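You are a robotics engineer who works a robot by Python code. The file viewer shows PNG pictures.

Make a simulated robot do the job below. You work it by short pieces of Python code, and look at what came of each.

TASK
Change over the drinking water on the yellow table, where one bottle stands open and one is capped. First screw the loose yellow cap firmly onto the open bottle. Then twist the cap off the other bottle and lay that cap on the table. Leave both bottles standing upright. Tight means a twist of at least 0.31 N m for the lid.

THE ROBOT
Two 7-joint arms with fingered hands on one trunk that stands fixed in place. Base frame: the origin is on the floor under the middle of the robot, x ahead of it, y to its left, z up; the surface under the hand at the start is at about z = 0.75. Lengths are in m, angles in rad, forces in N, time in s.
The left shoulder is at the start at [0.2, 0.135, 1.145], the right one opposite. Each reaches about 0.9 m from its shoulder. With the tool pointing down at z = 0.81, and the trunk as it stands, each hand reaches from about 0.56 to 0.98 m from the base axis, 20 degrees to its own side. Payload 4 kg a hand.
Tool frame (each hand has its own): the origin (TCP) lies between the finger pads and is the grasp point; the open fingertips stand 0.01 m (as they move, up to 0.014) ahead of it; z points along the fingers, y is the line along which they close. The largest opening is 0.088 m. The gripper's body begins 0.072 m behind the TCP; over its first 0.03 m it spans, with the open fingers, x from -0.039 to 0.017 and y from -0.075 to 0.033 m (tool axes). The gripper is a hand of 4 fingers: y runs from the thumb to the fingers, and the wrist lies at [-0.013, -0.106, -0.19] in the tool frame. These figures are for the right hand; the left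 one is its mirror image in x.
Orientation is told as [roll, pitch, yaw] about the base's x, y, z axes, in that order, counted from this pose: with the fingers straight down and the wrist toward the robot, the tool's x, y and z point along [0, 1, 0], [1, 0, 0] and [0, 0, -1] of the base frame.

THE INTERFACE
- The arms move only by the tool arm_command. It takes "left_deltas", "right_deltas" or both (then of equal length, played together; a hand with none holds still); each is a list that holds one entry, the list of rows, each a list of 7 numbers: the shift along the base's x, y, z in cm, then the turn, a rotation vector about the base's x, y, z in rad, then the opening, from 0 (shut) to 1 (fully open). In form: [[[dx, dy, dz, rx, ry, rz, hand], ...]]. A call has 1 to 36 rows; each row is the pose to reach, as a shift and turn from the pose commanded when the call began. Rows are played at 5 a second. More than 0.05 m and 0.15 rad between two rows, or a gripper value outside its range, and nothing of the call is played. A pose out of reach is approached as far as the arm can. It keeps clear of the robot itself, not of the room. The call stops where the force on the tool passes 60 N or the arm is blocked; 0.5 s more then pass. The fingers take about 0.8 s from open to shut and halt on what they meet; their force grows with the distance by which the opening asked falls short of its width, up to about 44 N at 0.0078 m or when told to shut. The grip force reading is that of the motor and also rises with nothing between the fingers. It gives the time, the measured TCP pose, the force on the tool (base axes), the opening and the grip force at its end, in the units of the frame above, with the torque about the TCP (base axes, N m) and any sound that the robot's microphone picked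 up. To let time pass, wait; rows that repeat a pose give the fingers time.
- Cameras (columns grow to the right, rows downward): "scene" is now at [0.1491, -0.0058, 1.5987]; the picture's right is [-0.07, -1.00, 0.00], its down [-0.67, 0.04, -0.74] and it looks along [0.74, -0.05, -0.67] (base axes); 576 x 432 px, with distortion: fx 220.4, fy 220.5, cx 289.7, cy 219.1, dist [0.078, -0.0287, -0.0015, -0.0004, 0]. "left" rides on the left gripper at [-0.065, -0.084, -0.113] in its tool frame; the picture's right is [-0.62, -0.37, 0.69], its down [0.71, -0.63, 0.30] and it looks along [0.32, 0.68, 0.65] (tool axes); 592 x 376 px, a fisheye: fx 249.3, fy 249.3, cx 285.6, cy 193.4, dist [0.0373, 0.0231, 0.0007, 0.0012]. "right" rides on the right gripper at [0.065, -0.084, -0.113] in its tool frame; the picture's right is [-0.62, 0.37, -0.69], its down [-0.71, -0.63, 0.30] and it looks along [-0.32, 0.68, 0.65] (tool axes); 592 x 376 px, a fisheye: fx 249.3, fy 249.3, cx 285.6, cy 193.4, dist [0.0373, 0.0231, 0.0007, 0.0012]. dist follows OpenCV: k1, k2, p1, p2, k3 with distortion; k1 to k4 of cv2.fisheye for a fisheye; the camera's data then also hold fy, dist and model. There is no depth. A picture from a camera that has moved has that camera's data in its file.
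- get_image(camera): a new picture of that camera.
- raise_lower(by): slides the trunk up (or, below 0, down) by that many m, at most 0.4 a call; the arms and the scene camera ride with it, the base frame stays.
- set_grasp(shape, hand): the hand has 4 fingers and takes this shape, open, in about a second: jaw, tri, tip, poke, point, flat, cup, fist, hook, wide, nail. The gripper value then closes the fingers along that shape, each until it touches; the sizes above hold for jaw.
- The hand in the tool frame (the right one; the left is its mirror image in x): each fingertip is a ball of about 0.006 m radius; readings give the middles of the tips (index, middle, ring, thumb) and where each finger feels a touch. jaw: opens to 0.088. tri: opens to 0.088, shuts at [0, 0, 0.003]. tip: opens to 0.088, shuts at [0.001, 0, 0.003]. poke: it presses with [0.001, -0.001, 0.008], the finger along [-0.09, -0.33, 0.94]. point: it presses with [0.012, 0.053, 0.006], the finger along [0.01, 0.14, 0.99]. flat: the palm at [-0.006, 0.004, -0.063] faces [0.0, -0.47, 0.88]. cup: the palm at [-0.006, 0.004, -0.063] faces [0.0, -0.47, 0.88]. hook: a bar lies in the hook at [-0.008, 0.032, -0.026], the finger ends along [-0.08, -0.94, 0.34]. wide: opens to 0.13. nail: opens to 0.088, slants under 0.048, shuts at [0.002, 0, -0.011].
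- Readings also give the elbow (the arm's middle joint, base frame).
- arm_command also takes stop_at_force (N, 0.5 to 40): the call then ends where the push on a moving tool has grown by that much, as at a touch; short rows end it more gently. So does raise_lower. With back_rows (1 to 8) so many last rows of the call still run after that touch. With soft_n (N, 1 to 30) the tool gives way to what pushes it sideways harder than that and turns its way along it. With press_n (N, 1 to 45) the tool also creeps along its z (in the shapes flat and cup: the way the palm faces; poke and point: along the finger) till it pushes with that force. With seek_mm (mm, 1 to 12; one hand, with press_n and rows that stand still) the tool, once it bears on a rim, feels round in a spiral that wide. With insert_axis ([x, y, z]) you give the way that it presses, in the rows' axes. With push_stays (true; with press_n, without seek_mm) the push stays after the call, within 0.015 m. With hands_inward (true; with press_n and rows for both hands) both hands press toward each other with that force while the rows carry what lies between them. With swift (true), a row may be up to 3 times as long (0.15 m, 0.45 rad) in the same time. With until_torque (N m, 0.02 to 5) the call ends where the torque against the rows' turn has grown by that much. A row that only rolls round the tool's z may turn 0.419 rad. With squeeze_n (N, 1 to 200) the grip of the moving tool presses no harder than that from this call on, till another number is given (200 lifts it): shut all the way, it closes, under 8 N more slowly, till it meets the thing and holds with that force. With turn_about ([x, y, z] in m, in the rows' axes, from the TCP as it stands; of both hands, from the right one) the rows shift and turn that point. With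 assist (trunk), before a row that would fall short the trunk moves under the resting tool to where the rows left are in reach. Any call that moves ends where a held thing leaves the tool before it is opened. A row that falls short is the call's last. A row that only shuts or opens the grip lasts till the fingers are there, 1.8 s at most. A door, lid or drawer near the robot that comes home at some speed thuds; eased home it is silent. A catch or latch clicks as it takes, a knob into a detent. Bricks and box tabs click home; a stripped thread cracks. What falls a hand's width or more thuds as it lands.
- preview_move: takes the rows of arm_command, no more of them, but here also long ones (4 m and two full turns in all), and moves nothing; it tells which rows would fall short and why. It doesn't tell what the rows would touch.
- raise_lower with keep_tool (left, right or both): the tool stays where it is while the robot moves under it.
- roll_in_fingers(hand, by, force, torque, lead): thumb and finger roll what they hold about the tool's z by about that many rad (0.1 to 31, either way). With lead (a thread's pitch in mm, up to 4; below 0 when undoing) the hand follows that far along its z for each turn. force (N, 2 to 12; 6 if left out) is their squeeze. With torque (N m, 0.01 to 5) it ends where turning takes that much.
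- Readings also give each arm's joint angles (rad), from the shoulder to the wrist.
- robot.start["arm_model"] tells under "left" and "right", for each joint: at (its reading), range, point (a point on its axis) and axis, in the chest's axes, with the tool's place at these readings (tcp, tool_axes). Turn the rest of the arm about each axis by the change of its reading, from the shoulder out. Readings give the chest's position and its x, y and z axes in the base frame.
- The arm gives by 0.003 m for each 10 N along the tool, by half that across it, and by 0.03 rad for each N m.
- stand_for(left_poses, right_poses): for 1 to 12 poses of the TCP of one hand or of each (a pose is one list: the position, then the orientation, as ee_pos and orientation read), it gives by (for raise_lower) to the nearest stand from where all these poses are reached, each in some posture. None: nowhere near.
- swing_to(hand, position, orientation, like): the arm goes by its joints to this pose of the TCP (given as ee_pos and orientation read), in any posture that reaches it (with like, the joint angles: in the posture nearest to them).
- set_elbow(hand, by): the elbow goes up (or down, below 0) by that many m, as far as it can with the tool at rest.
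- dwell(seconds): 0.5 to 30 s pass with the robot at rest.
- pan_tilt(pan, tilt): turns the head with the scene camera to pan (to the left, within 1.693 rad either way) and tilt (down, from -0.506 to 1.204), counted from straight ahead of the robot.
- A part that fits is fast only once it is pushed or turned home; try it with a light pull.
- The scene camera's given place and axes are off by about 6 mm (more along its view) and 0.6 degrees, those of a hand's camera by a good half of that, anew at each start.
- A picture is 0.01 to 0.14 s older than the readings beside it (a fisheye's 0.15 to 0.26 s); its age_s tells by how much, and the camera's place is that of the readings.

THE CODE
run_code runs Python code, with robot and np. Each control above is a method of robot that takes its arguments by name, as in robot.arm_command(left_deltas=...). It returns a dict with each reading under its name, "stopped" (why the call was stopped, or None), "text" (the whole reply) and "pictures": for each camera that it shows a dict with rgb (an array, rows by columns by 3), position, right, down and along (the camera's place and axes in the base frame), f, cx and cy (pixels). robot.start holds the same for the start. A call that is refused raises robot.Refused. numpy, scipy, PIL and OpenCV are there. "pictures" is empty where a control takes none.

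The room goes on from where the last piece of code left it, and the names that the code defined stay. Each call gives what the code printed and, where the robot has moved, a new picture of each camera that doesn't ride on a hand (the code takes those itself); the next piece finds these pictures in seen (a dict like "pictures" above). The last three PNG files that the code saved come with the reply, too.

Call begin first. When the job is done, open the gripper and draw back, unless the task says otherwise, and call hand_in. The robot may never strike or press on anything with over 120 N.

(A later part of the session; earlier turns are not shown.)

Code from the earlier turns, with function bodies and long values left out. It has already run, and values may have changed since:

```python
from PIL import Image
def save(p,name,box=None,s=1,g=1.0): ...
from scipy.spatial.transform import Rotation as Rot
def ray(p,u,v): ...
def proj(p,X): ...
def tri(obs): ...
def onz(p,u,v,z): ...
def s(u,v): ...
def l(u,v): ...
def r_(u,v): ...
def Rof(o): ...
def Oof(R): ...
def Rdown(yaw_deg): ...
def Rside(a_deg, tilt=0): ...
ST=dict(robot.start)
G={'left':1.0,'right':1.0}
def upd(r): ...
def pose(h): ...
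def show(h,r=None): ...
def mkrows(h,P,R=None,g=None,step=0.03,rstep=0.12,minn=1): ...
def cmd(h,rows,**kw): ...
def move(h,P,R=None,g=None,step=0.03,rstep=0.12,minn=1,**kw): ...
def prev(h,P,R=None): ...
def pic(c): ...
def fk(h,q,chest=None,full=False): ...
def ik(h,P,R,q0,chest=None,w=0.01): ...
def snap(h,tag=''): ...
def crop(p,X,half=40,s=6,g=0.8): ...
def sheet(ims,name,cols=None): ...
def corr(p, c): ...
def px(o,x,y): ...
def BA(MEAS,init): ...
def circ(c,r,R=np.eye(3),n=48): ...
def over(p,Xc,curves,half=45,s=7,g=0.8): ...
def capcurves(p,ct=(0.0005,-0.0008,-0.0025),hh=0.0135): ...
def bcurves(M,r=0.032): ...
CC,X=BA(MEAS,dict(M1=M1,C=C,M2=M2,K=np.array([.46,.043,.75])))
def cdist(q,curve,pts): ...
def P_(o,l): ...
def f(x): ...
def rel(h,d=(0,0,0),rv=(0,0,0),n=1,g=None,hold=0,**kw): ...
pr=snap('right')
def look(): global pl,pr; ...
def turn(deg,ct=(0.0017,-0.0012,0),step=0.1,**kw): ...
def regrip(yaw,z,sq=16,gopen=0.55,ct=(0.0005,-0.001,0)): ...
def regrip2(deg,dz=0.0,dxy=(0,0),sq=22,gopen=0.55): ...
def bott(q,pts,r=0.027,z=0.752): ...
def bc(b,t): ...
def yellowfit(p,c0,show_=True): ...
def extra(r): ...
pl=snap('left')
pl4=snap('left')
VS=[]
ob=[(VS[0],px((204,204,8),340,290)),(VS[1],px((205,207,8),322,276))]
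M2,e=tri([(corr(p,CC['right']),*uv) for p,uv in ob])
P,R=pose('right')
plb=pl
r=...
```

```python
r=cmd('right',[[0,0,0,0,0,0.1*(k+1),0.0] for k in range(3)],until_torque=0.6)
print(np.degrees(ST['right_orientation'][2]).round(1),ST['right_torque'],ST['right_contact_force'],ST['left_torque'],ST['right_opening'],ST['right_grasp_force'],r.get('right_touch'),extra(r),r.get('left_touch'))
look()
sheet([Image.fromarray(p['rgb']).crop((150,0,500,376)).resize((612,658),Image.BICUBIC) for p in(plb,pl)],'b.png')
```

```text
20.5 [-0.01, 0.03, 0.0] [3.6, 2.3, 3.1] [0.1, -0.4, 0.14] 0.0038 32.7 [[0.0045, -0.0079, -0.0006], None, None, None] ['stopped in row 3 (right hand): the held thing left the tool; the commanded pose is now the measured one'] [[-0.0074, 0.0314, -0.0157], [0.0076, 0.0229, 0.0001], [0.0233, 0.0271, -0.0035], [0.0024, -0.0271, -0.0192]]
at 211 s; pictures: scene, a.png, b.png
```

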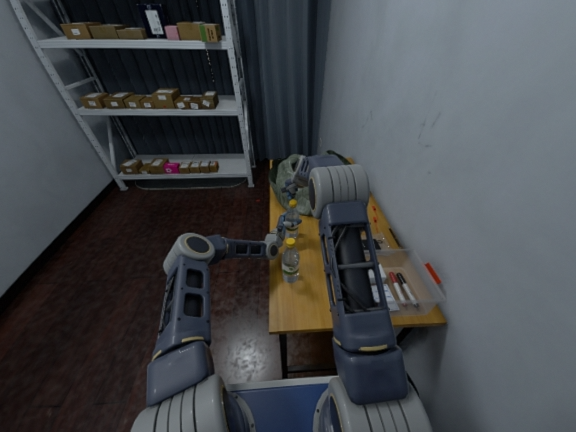

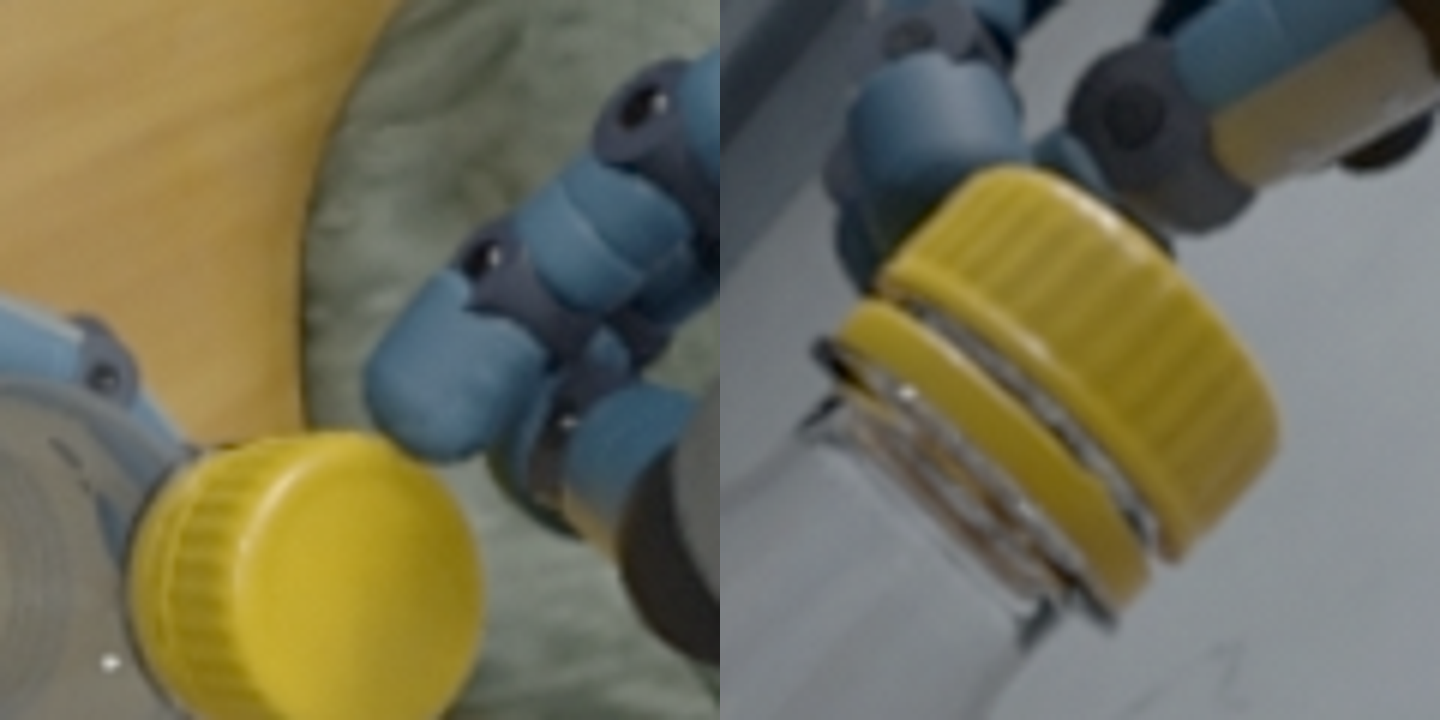

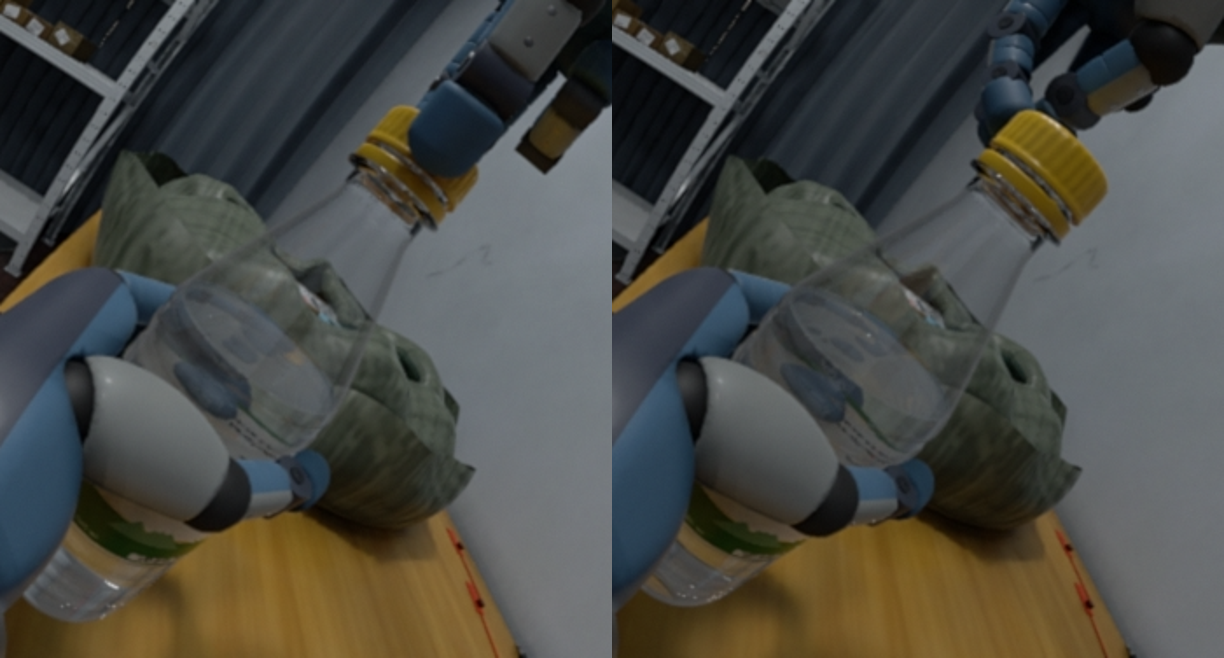

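```python
P,R=pose('right')
rel('right',R[:,1]*0.015+np.array([0,0,0.003]),n=4)
rel('right',(0,0,0.04),n=4)
rel('right',-R[:,1]*0.015,g=0.6,n=2,hold=2)
r=upd(robot.dwell(seconds=1)); show('left'); print(r.get('left_mean force'),r.get('left_touch'),ST['left_fingertips'])
ra=snap('right'); pl=snap('left')
save(ra,'a.png',(100,130,340,340),4,0.8)
sheet([Image.fromarray(p['rgb']).crop((150,0,500,376)).resize((612,658),Image.BICUBIC) for p in(pl4,pl)],'b.png')
```

```text
right t 212.8 pos [0.9112, -0.0519, 0.9695] ori [-0.5 -0.1 20.3] F [-0.1, -0.3, 0.7] T [-0.01, 0.01, -0.01] open 0.0 grip 38.4 stopped None
right t 214.1 pos [0.9114, -0.0519, 1.0088] ori [-0.5 -0.1 20.3] F [0.4, -0.4, 0.0] T [-0.02, -0.04, -0.01] open 0.0 grip 38.0 stopped None
right t 215.2 pos [0.8977, -0.0577, 1.0102] ori [-0.5 -0.1 20.3] F [-0.6, 0.5, 0.0] T [-0.03, 0.0, 0.0] open 0.0519 grip 0.1 stopped None
left t 216.2 pos [0.8936, -0.0825, 0.8666] ori [-90.1  -0.6  22.6] F [0.1, -0.4, -4.8] T [-0.09, -0.02, 0.01] open 0.04 grip 29.9 stopped None
[0.03, -0.02, -4.33] [[-0.0052, 0.032, -0.0169], [0.0093, 0.0236, 0.0], [0.0228, 0.025, -0.0031], [-0.0012, -0.0268, -0.019]] [[-0.0052, 0.0278, 0.002], [0.0096, 0.0263, 0.0017], [0.0232, 0.0271, -0.0012], [-0.0004, -0.0229, 0.0009]]
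at 216 s; pictures: scene, a.png, b.png
```

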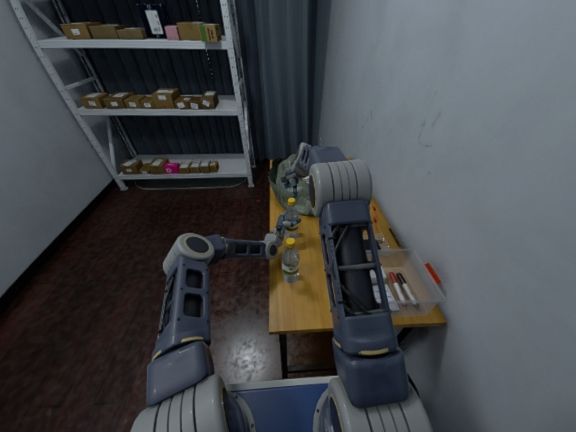

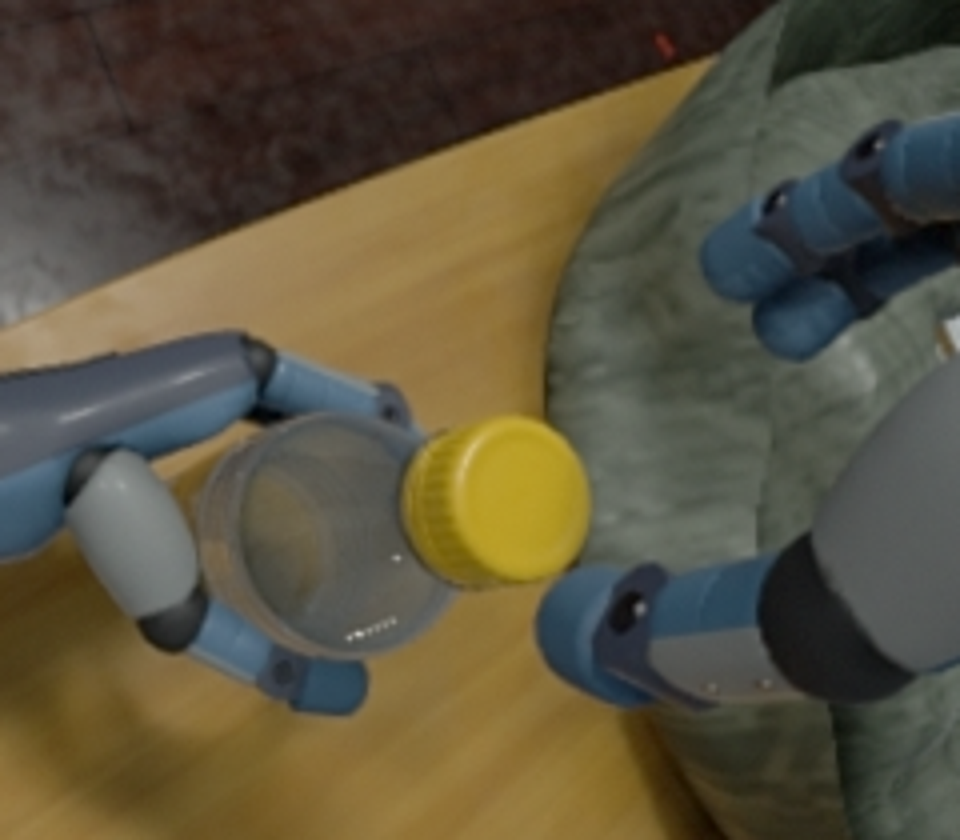

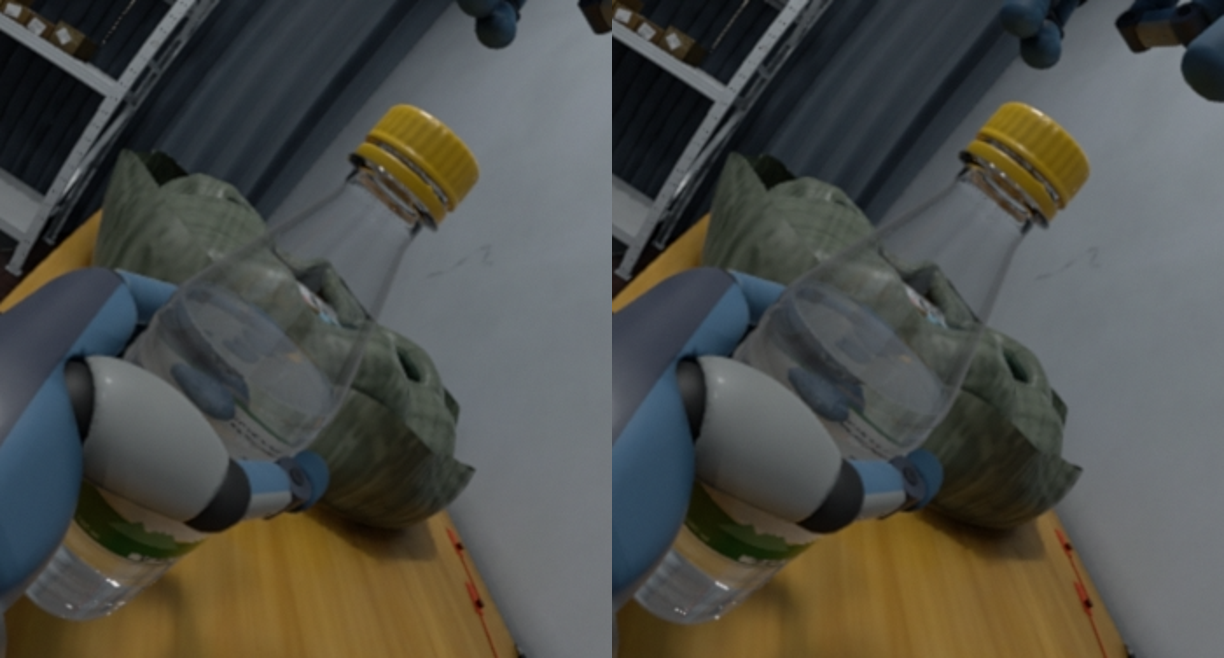

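```python
for i in range(4):
    r=rel('left',(0,0,-0.001),n=1,hold=3); print(r.get('left_mean force'))
    if r['left_mean force'][2]>-0.3: break
VS=[]
for y in(40,-25):
    move('right',[0.888,-0.062,0.998],Rdown(y),g=0.58); 
    VS.append(snap('right'))
M2=np.array([0.888,-0.062,0.967])
sheet([yellowfit(p,M2) for p in VS],'a.png')
for p in VS: print(crop(corr(p,CC['right']),M2,40,8)[1])
```

```text
left t 217.1 pos [0.8946, -0.0828, 0.8652] ori [-90.1  -0.6  22.6] F [-0.4, 0.3, -4.3] T [-0.09, -0.02, 0.01] open 0.04 grip 30.0 stopped None
[-0.13, -0.14, -4.59]
left t 218.0 pos [0.8949, -0.082, 0.866] ori [-90.1  -0.6  22.6] F [0.2, -0.8, 0.3] T [-0.09, -0.05, -0.02] open 0.04 grip 29.6 stopped None
[0.38, -0.04, -0.43]
left t 218.9 pos [0.8948, -0.082, 0.8656] ori [-90.   -0.7  22.6] F [-1.2, -0.4, 2.1] T [-0.01, 0.02, 0.03] open 0.04 grip 30.3 stopped None
[-0.57, -0.33, 1.49]
right t 220.5 pos [0.8867, -0.0613, 0.9972] ori [-0.3 -0.1 39.9] F [0.2, -0.1, 0.4] T [0.01, -0.01, 0.02] open 0.0515 grip 0.1 stopped None
right t 223.0 pos [0.8879, -0.0608, 0.997] ori [  0.2   0.1 -25.3] F [-0.1, 0.6, 0.2] T [0.04, -0.02, 0.03] open 0.0515 grip 0.0 stopped None
(207, 204, 8)
(206, 206, 8)
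at 223 s; pictures: scene, a.png
```

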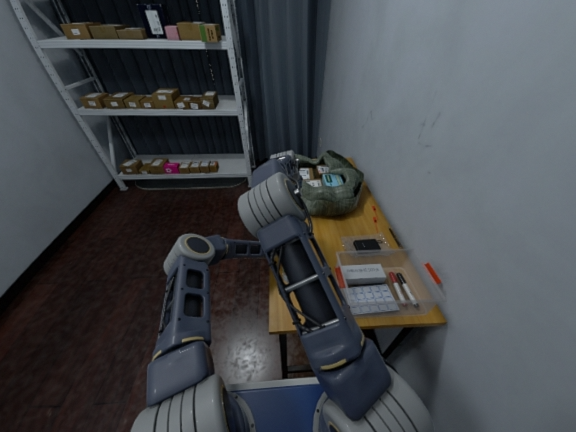

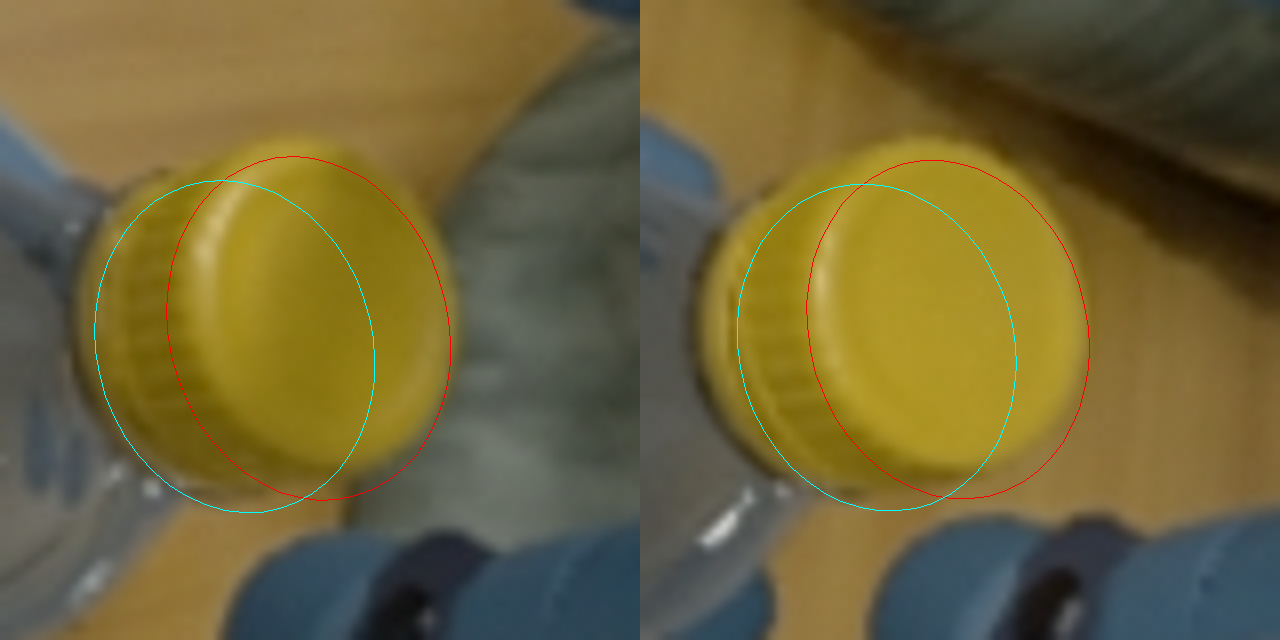

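```python
ob=[(VS[0],px((207,204,8),318,306)),(VS[1],px((206,206,8),308,302))]
M2,e=tri([(corr(p,CC['right']),*uv) for p,uv in ob]); print(M2,e)
P,R=pose('right')
r=rel('right',np.r_[M2[:2],0.9630]-P,n=8,hold=1); print(r.get('right_touch'))
r=rel('right',g=0.36,n=1)
r=rel('right',g=0.27,n=4); print(ST['right_fingertips'],r.get('right_touch'),r.get('right_mean force'),r.get('left_mean force'))
r=rel('right',g=0.0,n=2,squeeze_n=26); print(r.get('right_touch'))
for i in range(2):
    r=cmd('right',[[0,0,0,0,0,0.08*(k+1),0.0] for k in range(3)])
    print(i,np.degrees(ST['right_orientation'][2]).round(1),ST['right_torque'],ST['right_contact_force'],ST['left_torque'],ST['right_opening'],ST['right_grasp_force'],r.get('right_touch'),ST['right_fingertips'],extra(r))
    if r['stopped'] or ST['right_opening']<0.016 or ST['right_torque'][2]<-0.3: break
```

```text
[ 0.88951654 -0.06058322  0.96585046] [0.0006, 0.0006]
right t 225.0 pos [0.8905, -0.0623, 0.9628] ori [  0.2   0.1 -25.1] F [-0.4, 0.3, 0.4] T [0.02, 0.02, 0.01] open 0.0515 grip 0.1 stopped None
None
right t 226.3 pos [0.8904, -0.0621, 0.9632] ori [  0.2   0.1 -25. ] F [-1.0, 0.9, -0.4] T [-0.03, -0.02, 0.02] open 0.0318 grip 0.1 stopped None
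right t 228.0 pos [0.8903, -0.0621, 0.9631] ori [  0.2   0.1 -25. ] F [-2.4, 0.4, -0.4] T [0.0, 0.02, 0.01] open 0.0256 grip 11.2 stopped None
[[0.0067, 0.0205, 0.0035], [-0.0074, 0.0178, 0.0025], [-0.0209, -0.0043, -0.0543], [0.0011, -0.0198, 0.0029]] [[0.006, 0.0151, 0.0028], [-0.0052, 0.0146, 0.0032], None, [0.0002, -0.0151, 0.0024]] [-2.02, 0.85, 0.18] [2.18, -1.53, 2.76]
right t 228.6 pos [0.8901, -0.0619, 0.9626] ori [  0.2   0.1 -25. ] F [-2.2, 1.6, 0.5] T [-0.01, 0.04, 0.02] open 0.0233 grip 26.0 stopped None
[[0.0054, 0.0163, 0.0029], [-0.0065, 0.0144, 0.0031], None, [0.0003, -0.0144, 0.002]]
0 -11.2 [-0.01, 0.03, -0.13] [-1.9, -0.6, -0.5] [-0.01, 0.1, 0.07] 0.0225 25.4 [[0.0055, 0.0171, 0.0034], [-0.0064, 0.0132, 0.005], None, [0.0041, -0.0141, 0.0021]] [[0.006, 0.0199, 0.0027], [-0.0092, 0.0153, 0.0015], [-0.021, -0.0044, -0.0546], [0.0049, -0.0165, 0.002]] []
1 2.0 [-0.07, -0.01, -0.35] [-1.2, -3.0, 0.3] [-0.12, 0.11, 0.27] 0.0216 26.0 [[0.0064, 0.0186, 0.0027], [-0.0047, 0.0124, 0.0062], None, [0.0035, -0.0132, 0.0019]] [[0.0065, 0.0198, 0.0029], [-0.0088, 0.0133, 0.0022], [-0.021, -0.0044, -0.0546], [0.0027, -0.0163, 0.0017]] []
at 231 s; pictures: scene
```

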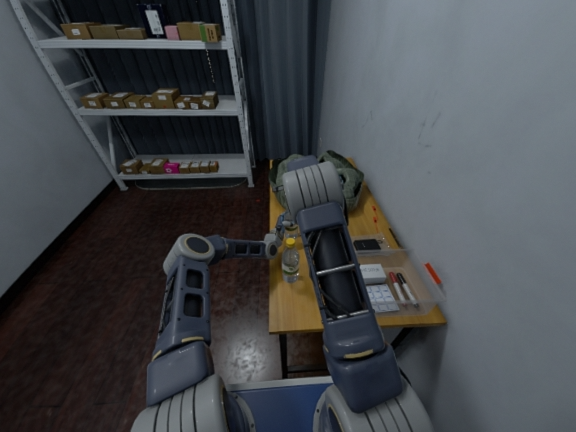

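```python
rel('right',(0,0,0),(0,0,-0.25),n=3)
rel('right',g=0.6,n=2,hold=1)
rel('right',(0,0,0.055),n=4)
r=upd(robot.set_grasp(shape='tip',hand='right')); G['right']=1.0; print(ST['right_fingertips'],ST['right_opening'])
rel('right',g=0.34,n=2); print(ST['right_fingertips'])
pl=snap('left'); pr=snap('right')
def Rtilt(yaw,tilt):
    # tool y horizontal at heading yaw, tool z leaning toward the tool's former +x by tilt (index side up)
    R=Rdown(yaw); return R@Rot.from_rotvec([0,np.radians(tilt),0]).as_matrix()
print(Rtilt(0,60).round(2))
for t in(45,60,75):
    for y in(-45,-30,0,15):
        q,e,m=ik('right',np.array([0.889,-0.061,0.96]),Rtilt(y,t),np.array(ST['right_joint angles']))
        pts=fk('right',q,None,True)[2]
        print(t,y,q.round(2),round(e,3),round(m,2),'elbow',pts[3].round(2),'wrist',pts[5].round(2))
save(pl,'a.png',(330,0,592,200),4,0.7); save(pr,'b.png',(180,130,440,330),4,0.7)
```

```text
right t 231.7 pos [0.8895, -0.0614, 0.963] ori [  0.2  -0.2 -12. ] F [-0.6, -0.8, 0.5] T [-0.04, -0.1, -0.21] open 0.0213 grip 25.6 stopped None
right t 233.2 pos [0.8885, -0.0609, 0.9642] ori [  0.2  -0.1 -11.7] F [0.2, 0.1, 0.0] T [0.01, -0.01, -0.01] open 0.0522 grip 0.1 stopped None
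right t 234.4 pos [0.8891, -0.062, 1.0184] ori [  0.2   0.  -11.7] F [0.3, -0.4, -0.3] T [-0.01, 0.02, 0.02] open 0.0522 grip 0.0 stopped None
[[0.0001, 0.0489, 0.0022], [-0.0066, -0.0021, -0.0386], [-0.0213, -0.0064, -0.0465], [-0.0001, -0.0498, 0.001]] 0.078
right t 237.0 pos [0.8902, -0.0606, 1.0173] ori [  0.2   0.  -11.8] F [-0.6, -0.3, -0.1] T [-0.04, 0.01, 0.02] open 0.0255 grip 0.0 stopped None
[[0.001, 0.016, 0.004], [-0.007, -0.0031, -0.0402], [-0.0213, -0.0064, -0.0465], [0.0008, -0.0171, 0.0022]]
[[ 0.    1.    0.  ]
 [ 0.5   0.    0.87]
 [ 0.87  0.   -0.5 ]]
45 -45 [-0.08  0.78  0.01  1.66  0.39 -0.29  0.71] 0.0 0.91 elbow [ 0.48 -0.11  1.31] wrist [ 0.71 -0.09  1.09]
45 -30 [ 0.31  0.86  0.47  1.61  0.13 -0.21  0.49] 0.0 0.95 elbow [ 0.49 -0.21  1.29] wrist [ 0.73 -0.13  1.09]
45 0 [ 0.17  0.95  0.09  1.3   1.33  0.65 -0.9 ] 0.0 1.11 elbow [ 0.51 -0.19  1.26] wrist [ 0.78 -0.2   1.09]
45 15 [ 0.21  1.08  0.15  1.02  1.03  0.9  -0.78] 0.0 0.98 elbow [ 0.53 -0.2   1.21] wrist [ 0.82 -0.23  1.09]
60 -45 [ 0.07  0.84  0.17  1.75  0.06 -0.59  1.06] 0.0 0.82 elbow [ 0.49 -0.15  1.29] wrist [ 0.69 -0.11  1.04]
60 -30 [ 0.51  1.    0.7   1.67 -0.23 -0.41  0.75] 0.0 0.9 elbow [ 0.49 -0.27  1.25] wrist [ 0.71 -0.16  1.04]
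60 0 [ 0.19  1.03  0.04  1.27  1.57  0.87 -0.96] 0.0 1.03 elbow [ 0.52 -0.2   1.23] wrist [ 0.78 -0.23  1.04]
60 15 [ 0.27  1.2   0.21  0.92  1.15  1.06 -0.73] 0.0 0.86 elbow [ 0.54 -0.22  1.17] wrist [ 0.83 -0.25  1.04]
75 -45 [ 0.08  0.92  0.16  1.77 -0.1  -0.9   1.32] 0.0 0.79 elbow [ 0.51 -0.16  1.27] wrist [ 0.68 -0.12  1.  ]
75 -30 [ 0.43  1.03  0.52  1.68 -0.57 -0.72  1.29] 0.0 0.89 elbow [ 0.5  -0.25  1.23] wrist [ 0.7  -0.17  1.  ]
75 0 [ 0.25  1.13  0.12  1.23  1.68  1.03 -0.96] 0.0 0.93 elbow [ 0.53 -0.22  1.2 ] wrist [ 0.78 -0.25  1.  ]
75 15 [ 0.31  1.32  0.28  0.82  1.23  1.18 -0.66] 0.0 0.74 elbow [ 0.54 -0.24  1.13] wrist [ 0.84 -0.27  1.  ]
at 237 s; pictures: scene, a.png, b.png
```

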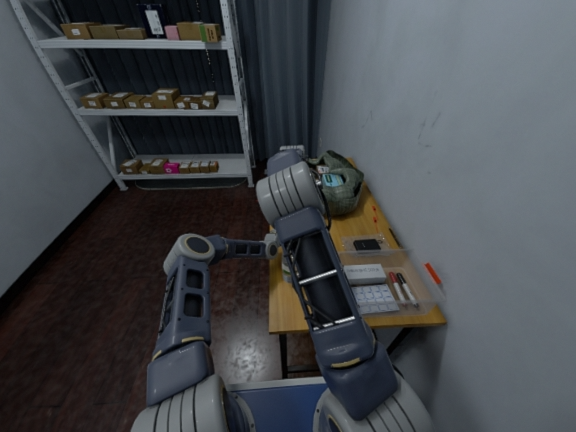

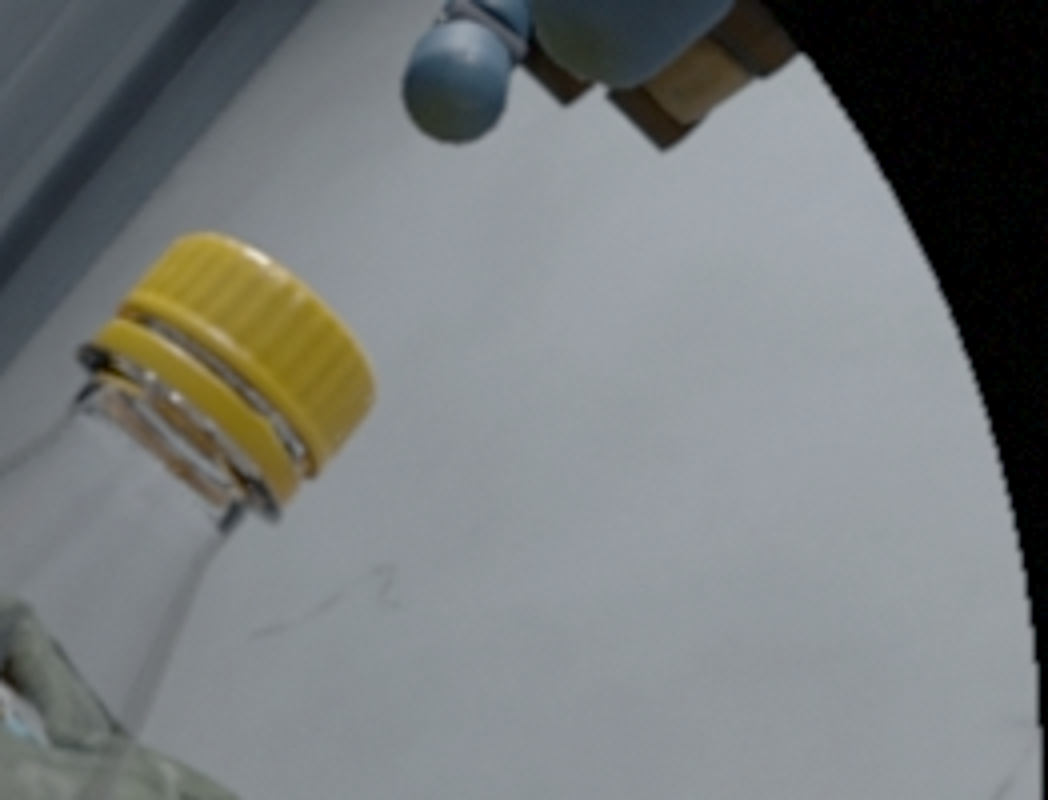

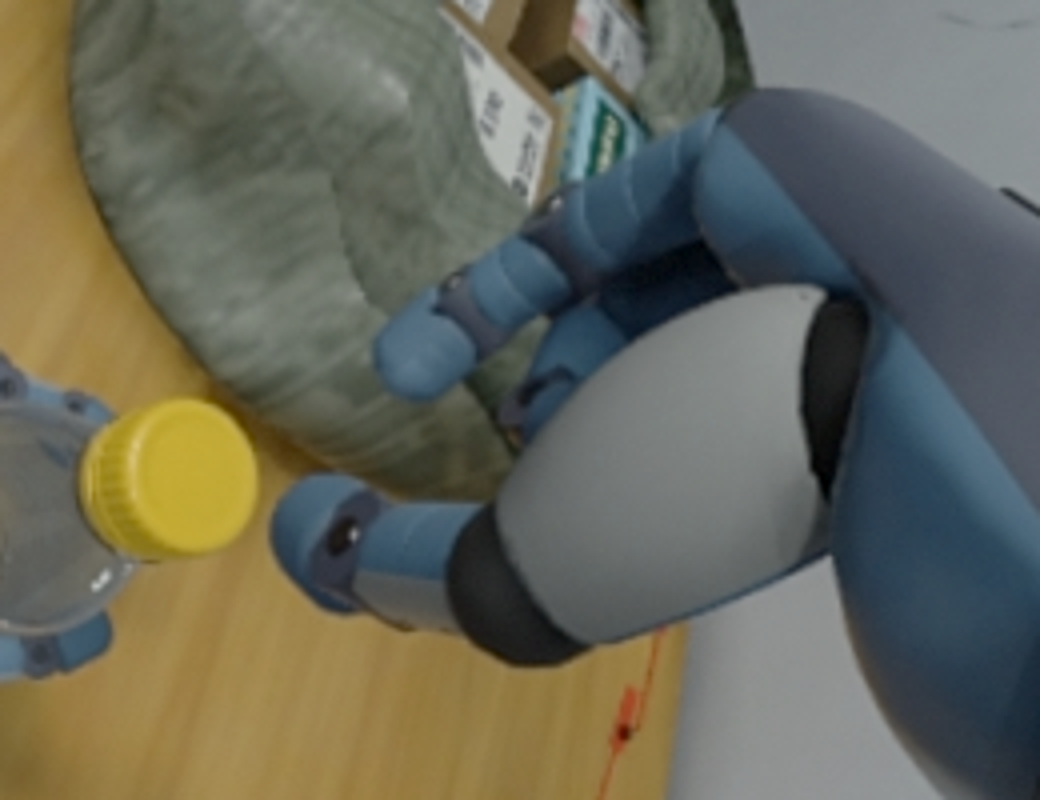

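```python
CP=np.array([0.8892,-0.0608,0.9600]); CT=np.array([0.0008,-0.0005,0.003])
RT=Rtilt(-35,55); PT=CP-RT@CT
rel('right',g=0.66,n=1)
prev('right',PT-RT[:,2]*0.06+[0,0,0.02],RT)
move('right',PT-RT[:,2]*0.06+[0,0,0.02],RT,rstep=0.1); print(ST['right_joint angles'],ST['right_elbow'])
r=move('right',PT-RT[:,2]*0.022,RT,step=0.01); print(r.get('right_touch'))
pl=snap('left'); pr=snap('right')
save(pl,'a.png',(300,0,592,220),4,0.7); 
sheet([over(pr,CP,[circ(CP+[0,0,0.0055],.015),circ(CP-[0,0,0.0065],.015)],90,5,0.7)],'b.png')
```

```text
right t 237.8 pos [0.8902, -0.0606, 1.0173] ori [  0.2   0.  -11.8] F [0.0, 0.1, 0.2] T [0.01, 0.02, 0.04] open 0.0592 grip 0.1 stopped None
every row is in reach
right fingertips at the last pose, as now bent (base frame): [[0.89, -0.123, 1.014], [0.836, -0.134, 1.034], [0.826, -0.142, 1.026], [0.831, -0.083, 1.015]]
right t 240.5 pos [0.8582, -0.1051, 1.0177] ori [ 55.1   0.1 -34.9] F [0.0, 0.4, -0.8] T [-0.02, -0.01, 0.03] open 0.0591 grip 0.1 stopped None
[0.775, 0.941, 1.018, 1.803, 0.449, -0.391, -0.016] [0.4372, -0.3225, 1.2761]
right t 242.1 pos [0.8778, -0.0782, 0.9728] ori [ 55.    0.1 -34.8] F [-0.3, -0.9, -1.1] T [0.01, 0.02, -0.02] open 0.0591 grip 0.0 stopped None
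None
at 242 s; pictures: scene, a.png, b.png
```

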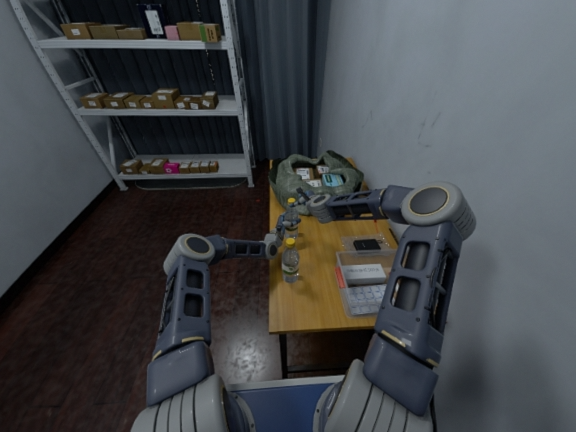

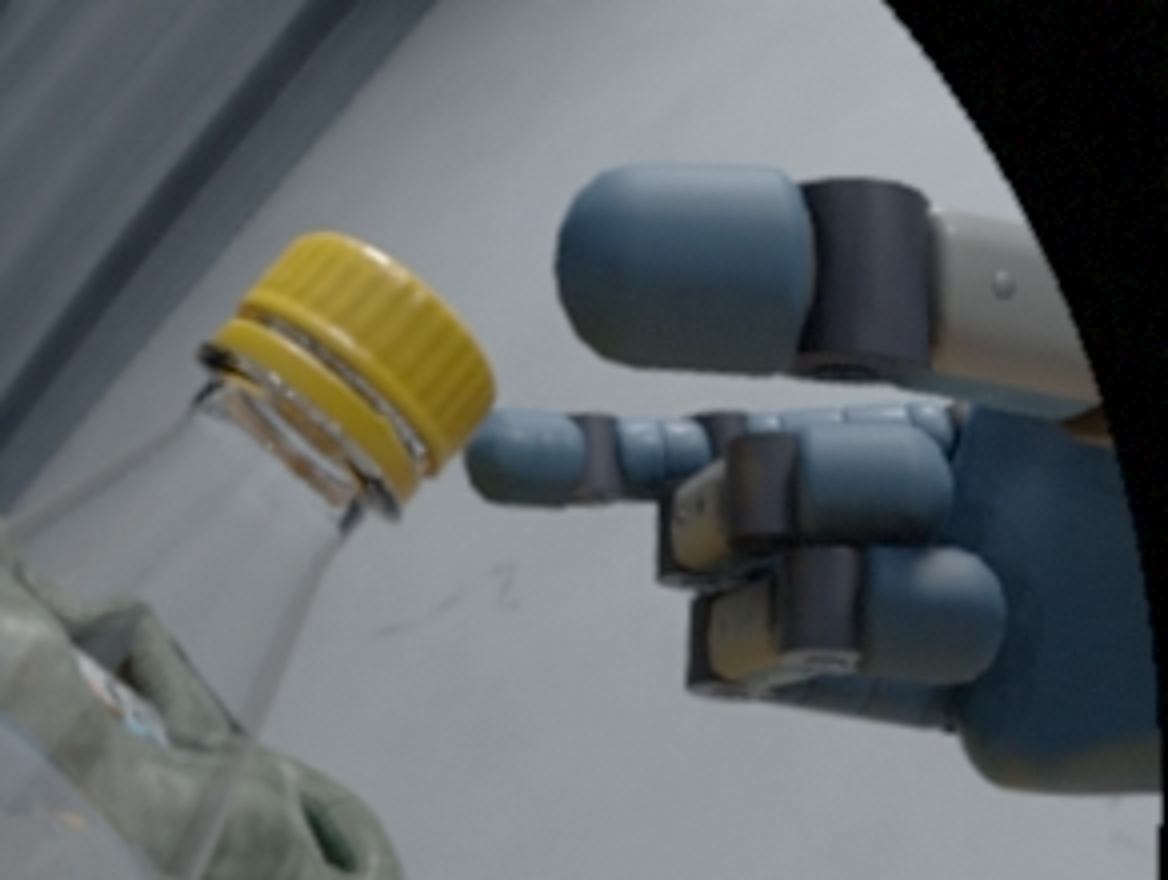

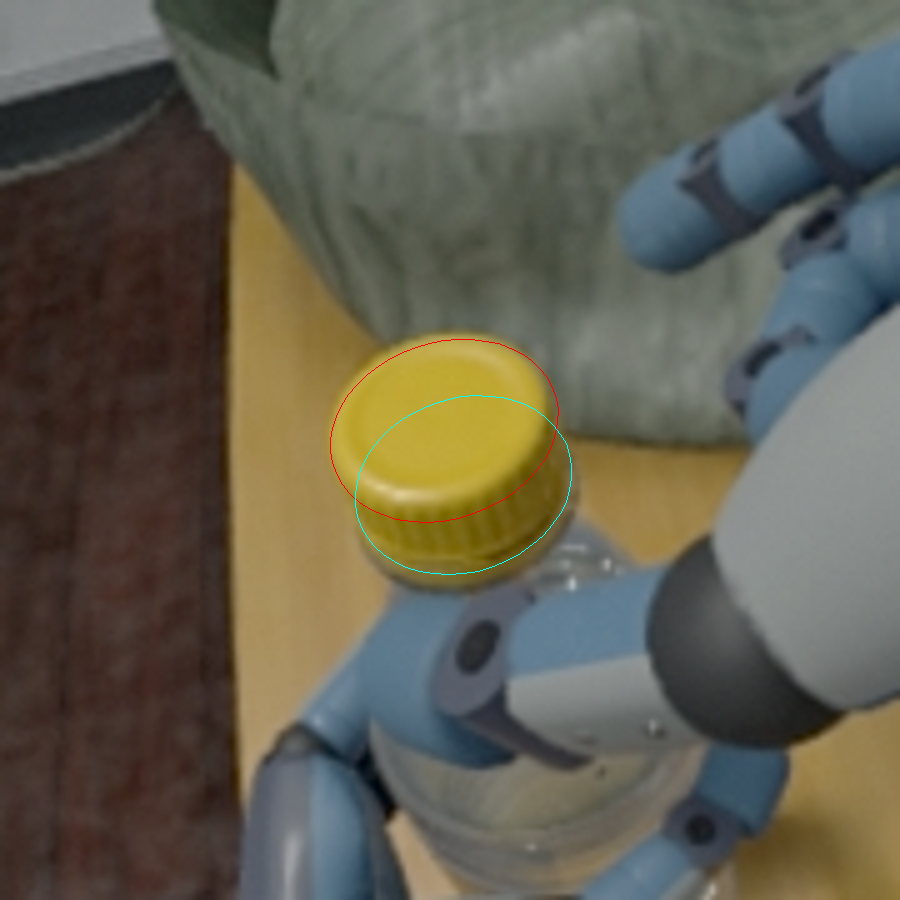

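```python
P,R=pose('right')
r=rel('right',PT-P+[0,0,0.0005],n=6,stop_at_force=3); print(r.get('right_touch'))
r=rel('right',g=0.42,n=2); print(r.get('right_touch'))
r=rel('right',g=0.0,n=4,squeeze_n=6); print(ST['right_fingertips'],r.get('right_touch'),r.get('right_mean force'),r.get('left_mean force'))
P,R=pose('right'); print([None if t is None else (P+R@np.array(t)).round(4) for t in r.get('right_touch')])
LBOX=(340,35,470,165)
look()
```

```text
right t 243.8 pos [0.8884, -0.0633, 0.9607] ori [ 55.    0.1 -34.8] F [0.1, 0.4, 0.6] T [0.01, -0.01, 0.0] open 0.0591 grip 0.1 stopped None
None
right t 245.3 pos [0.8884, -0.0635, 0.961] ori [ 55.    0.1 -34.8] F [-0.3, 0.4, -1.1] T [-0.01, -0.02, -0.02] open 0.0381 grip 0.0 stopped None
None
right t 246.9 pos [0.8882, -0.0635, 0.9609] ori [ 55.    0.1 -34.8] F [-0.1, 1.4, -0.2] T [-0.01, 0.01, -0.01] open 0.0265 grip 6.2 stopped None
[[-0.0003, 0.0179, 0.0028], [-0.0072, -0.0033, -0.0469], [-0.0206, -0.0067, -0.0525], [0.0, -0.0207, 0.0032]] [[-0.0003, 0.0148, 0.0035], None, None, [0.0012, -0.0167, 0.0032]] [-0.68, 0.0, -0.05] [0.66, 0.17, 3.04]
[array([ 0.9019, -0.0697,  0.9586]), None, None, array([ 0.8764, -0.0513,  0.9601])]
at 247 s; pictures: scene, a.png
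```

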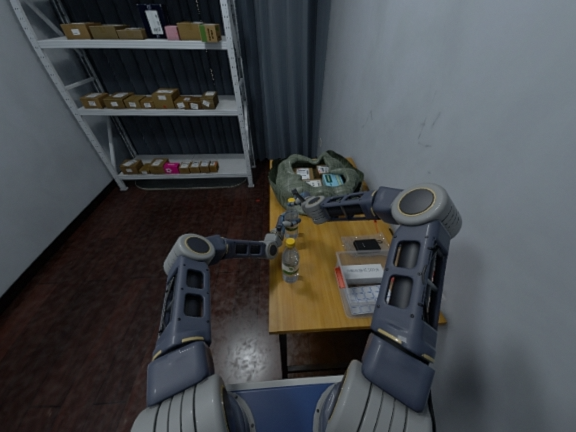

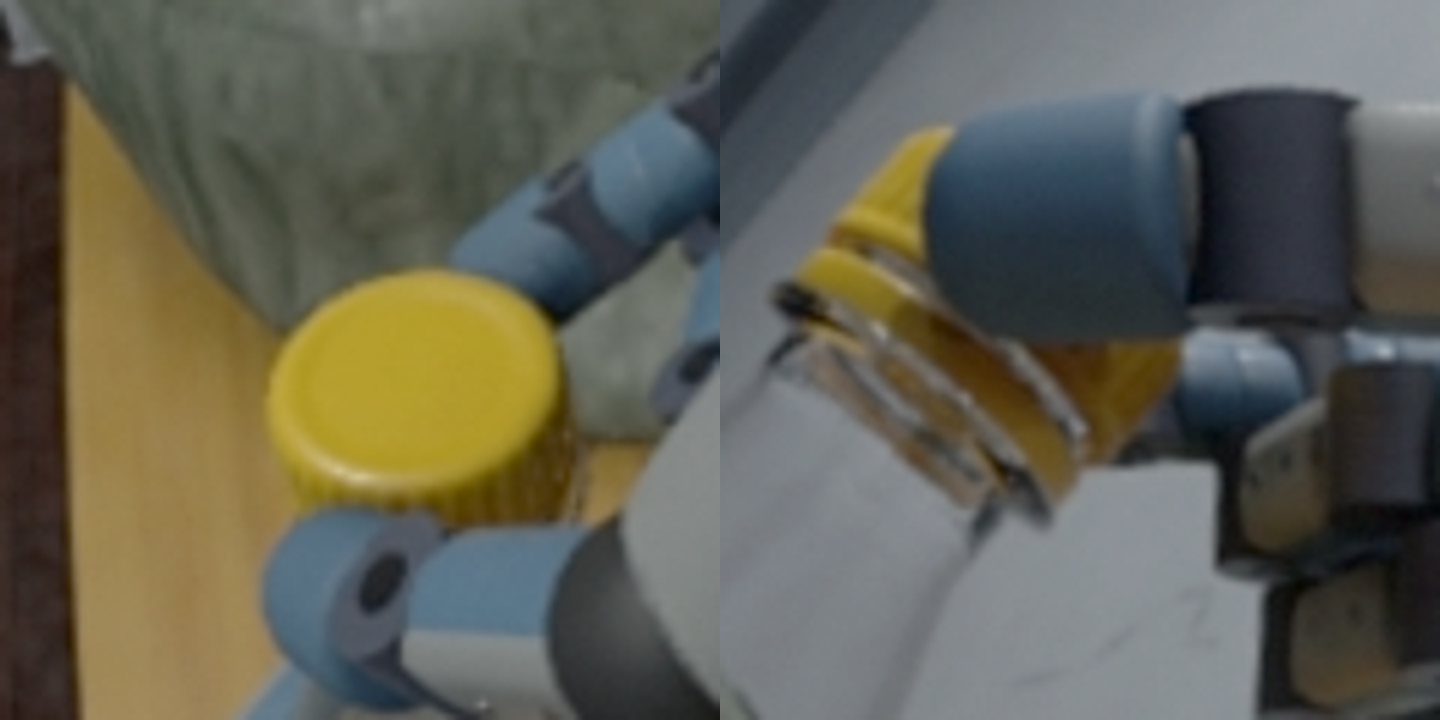

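```python
def rep(i,r): print(i,np.degrees(ST['right_orientation'][2]).round(1),'T',ST['right_torque'],'F',ST['right_contact_force'],'LT',ST['left_torque'],ST['right_opening'],ST['right_grasp_force'],r.get('right_touch'),[ST['right_fingertips'][k] for k in(0,3)],extra(r))
r=rel('right',g=0.0,n=2,squeeze_n=38); rep('sq',r)
mx=0
for i in range(4):
    P,R=pose('right')
    r=cmd('right',[[0,0,0,0,0,0.075*(k+1),0.0] for k in range(2)],turn_about=[float(v) for v in R@np.array([0.0004,-0.001,0.0033])])
    rep(i,r); T=-ST['right_torque'][2]
    if r['stopped'] or ST['right_opening']<0.016 or T>0.8 or T<mx-0.15: break
    mx=max(mx,T)
look()
```

```text
right t 247.8 pos [0.8882, -0.0637, 0.9608] ori [ 55.    0.2 -34.8] F [-4.0, 0.6, 0.4] T [-0.03, -0.03, -0.07] open 0.0229 grip 37.6 stopped None
sq -34.8 T [-0.03, -0.03, -0.07] F [-4.0, 0.6, 0.4] LT [-0.02, 0.12, -0.04] 0.0229 37.6 [[0.0, 0.0174, 0.0026], None, None, [0.0017, -0.0135, 0.0018]] [[-0.0003, 0.019, 0.0034], [0.0002, -0.0155, 0.0022]] []
0 -26.9 T [-0.04, -0.04, -0.25] F [-2.2, -0.4, 0.5] LT [-0.01, 0.12, 0.17] 0.023 37.6 [[0.0004, 0.017, 0.0028], None, None, [0.0016, -0.0142, 0.0026]] [[0.0001, 0.0191, 0.002], [0.0019, -0.0167, 0.0017]] []
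1 -18.2 T [0.01, 0.06, -0.08] F [-3.9, -1.8, 1.0] LT [-0.14, 0.15, 0.01] 0.0222 37.7 [[-0.0005, 0.0159, 0.0021], None, None, [0.0014, -0.0107, 0.0016]] [[0.0, 0.0183, 0.0024], [0.0003, -0.0138, 0.0008]] []
at 250 s; pictures: scene, a.png
```

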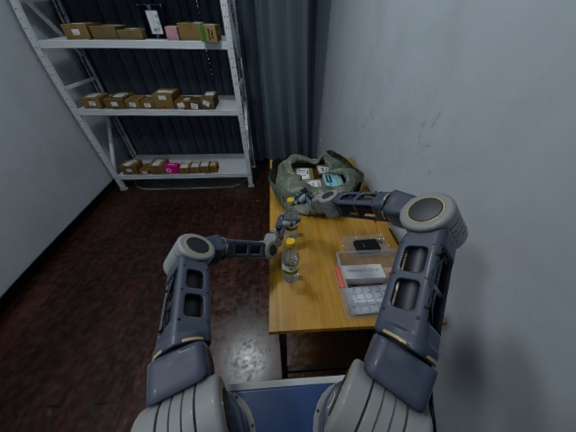

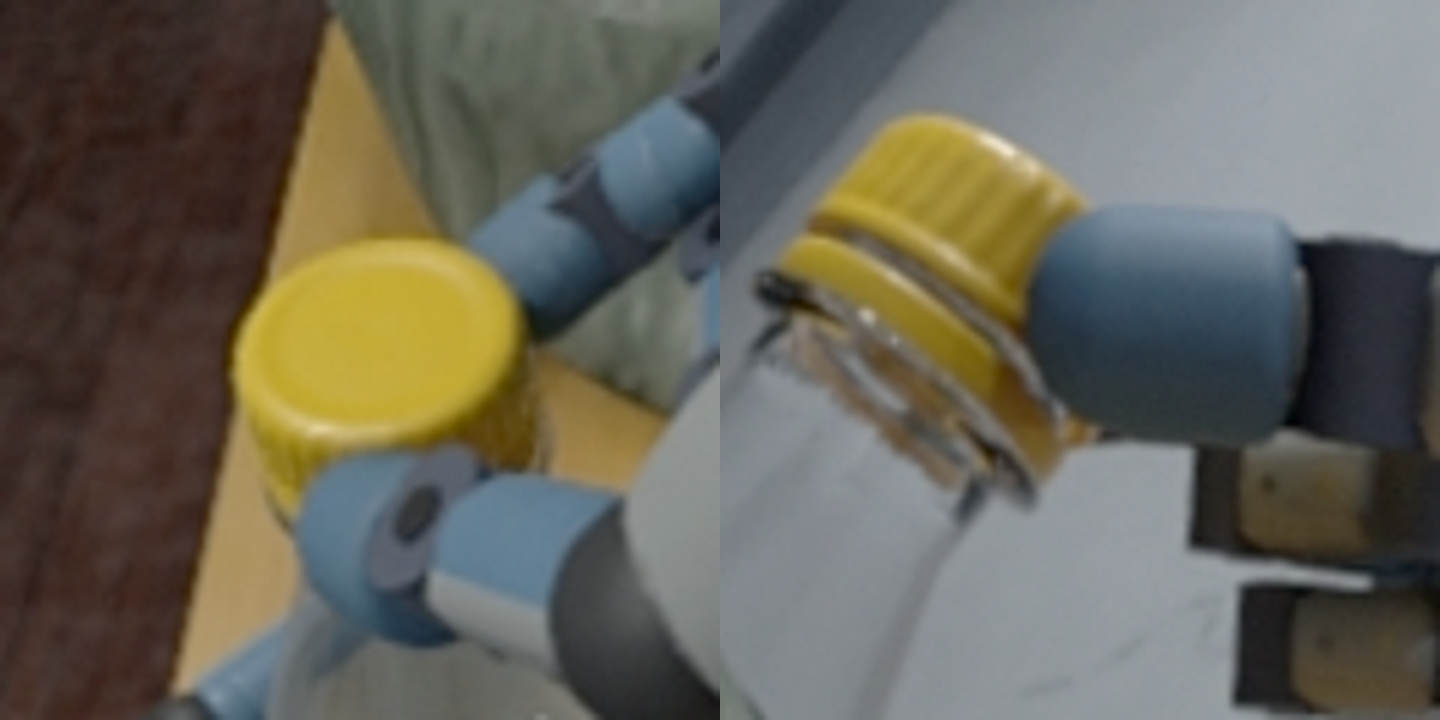

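```python
r=rel('right',g=0.55,n=2,hold=1,squeeze_n=12); show('left')
pl_after=snap('left')
P,R=pose('right')
r=rel('right',R[:,2]*0.0015,n=1,hold=1)
look()
r=rel('right',g=0.42,n=1)
r=rel('right',g=0.0,n=4,squeeze_n=14); rep('sq',r)
for i in range(3):
    P,R=pose('right')
    r=cmd('right',[[0,0,0,0,0,0.06*(k+1),0.0] for k in range(2)],turn_about=[float(v) for v in R@np.array([0.0004,-0.001,0.0025])])
    rep(i,r); T=-ST['right_torque'][2]
    if r['stopped'] or ST['right_opening']<0.02 or T>0.2: break
a=Image.open('a.png').copy(); look(); sheet([a,Image.open('a.png').copy()],'a.png',1)
```

```text
right t 251.7 pos [0.8897, -0.0658, 0.9605] ori [ 54.7   0.2 -18. ] F [0.2, -0.6, 0.2] T [-0.02, -0.02, 0.0] open 0.0485 grip 0.1 stopped None
left t 251.7 pos [0.8955, -0.0827, 0.865] ori [-89.9  -0.5  22.5] F [-1.5, 1.1, 3.2] T [0.02, 0.06, 0.04] open 0.0402 grip 30.2 stopped None
right t 252.2 pos [0.8904, -0.0627, 0.9605] ori [ 54.7   0.2 -18. ] F [-0.6, -0.2, 0.7] T [0.01, 0.04, 0.02] open 0.0485 grip 0.1 stopped None
right t 253.3 pos [0.8904, -0.063, 0.9605] ori [ 54.7   0.2 -18. ] F [0.1, -0.5, 0.2] T [-0.01, 0.03, -0.02] open 0.037 grip 0.2 stopped None
right t 255.0 pos [0.8905, -0.063, 0.9603] ori [ 54.7   0.2 -18. ] F [-0.6, 0.6, -0.1] T [-0.01, 0.01, 0.02] open 0.0268 grip 14.3 stopped None
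sq -18.0 T [-0.01, 0.01, 0.02] F [-0.6, 0.6, -0.1] LT [-0.02, 0.08, 0.05] 0.0268 14.3 [[0.0003, 0.0142, 0.0034], None, None, [-0.0003, -0.0168, 0.0021]] [[-0.0002, 0.0168, 0.0041], [0.0, -0.0212, 0.0025]] []
0 -11.2 T [-0.01, -0.04, -0.08] F [1.2, -0.3, -0.8] LT [-0.04, 0.08, 0.1] 0.026 6.2 [[-0.0004, 0.015, 0.0035], None, None, [0.0013, -0.0171, 0.0032]] [[-0.0002, 0.0168, 0.0041], [0.0011, -0.0197, 0.0025]] []
1 -4.1 T [0.02, 0.02, -0.06] F [0.0, 1.2, 0.5] LT [0.0, 0.08, 0.13] 0.0261 13.7 [[-0.0006, 0.0135, 0.0028], None, None, [0.0005, -0.0172, 0.0033]] [[-0.0002, 0.0168, 0.0041], [0.0001, -0.0205, 0.0014]] []
2 2.4 T [-0.01, -0.03, -0.2] F [-0.1, -0.4, 0.5] LT [0.0, -0.04, 0.21] 0.0252 14.2 [[0.0005, 0.0139, 0.0032], None, None, [0.0015, -0.0175, 0.0037]] [[-0.0002, 0.0168, 0.0041], [0.0017, -0.0216, 0.0029]] []
at 258 s; pictures: scene, a.png
```

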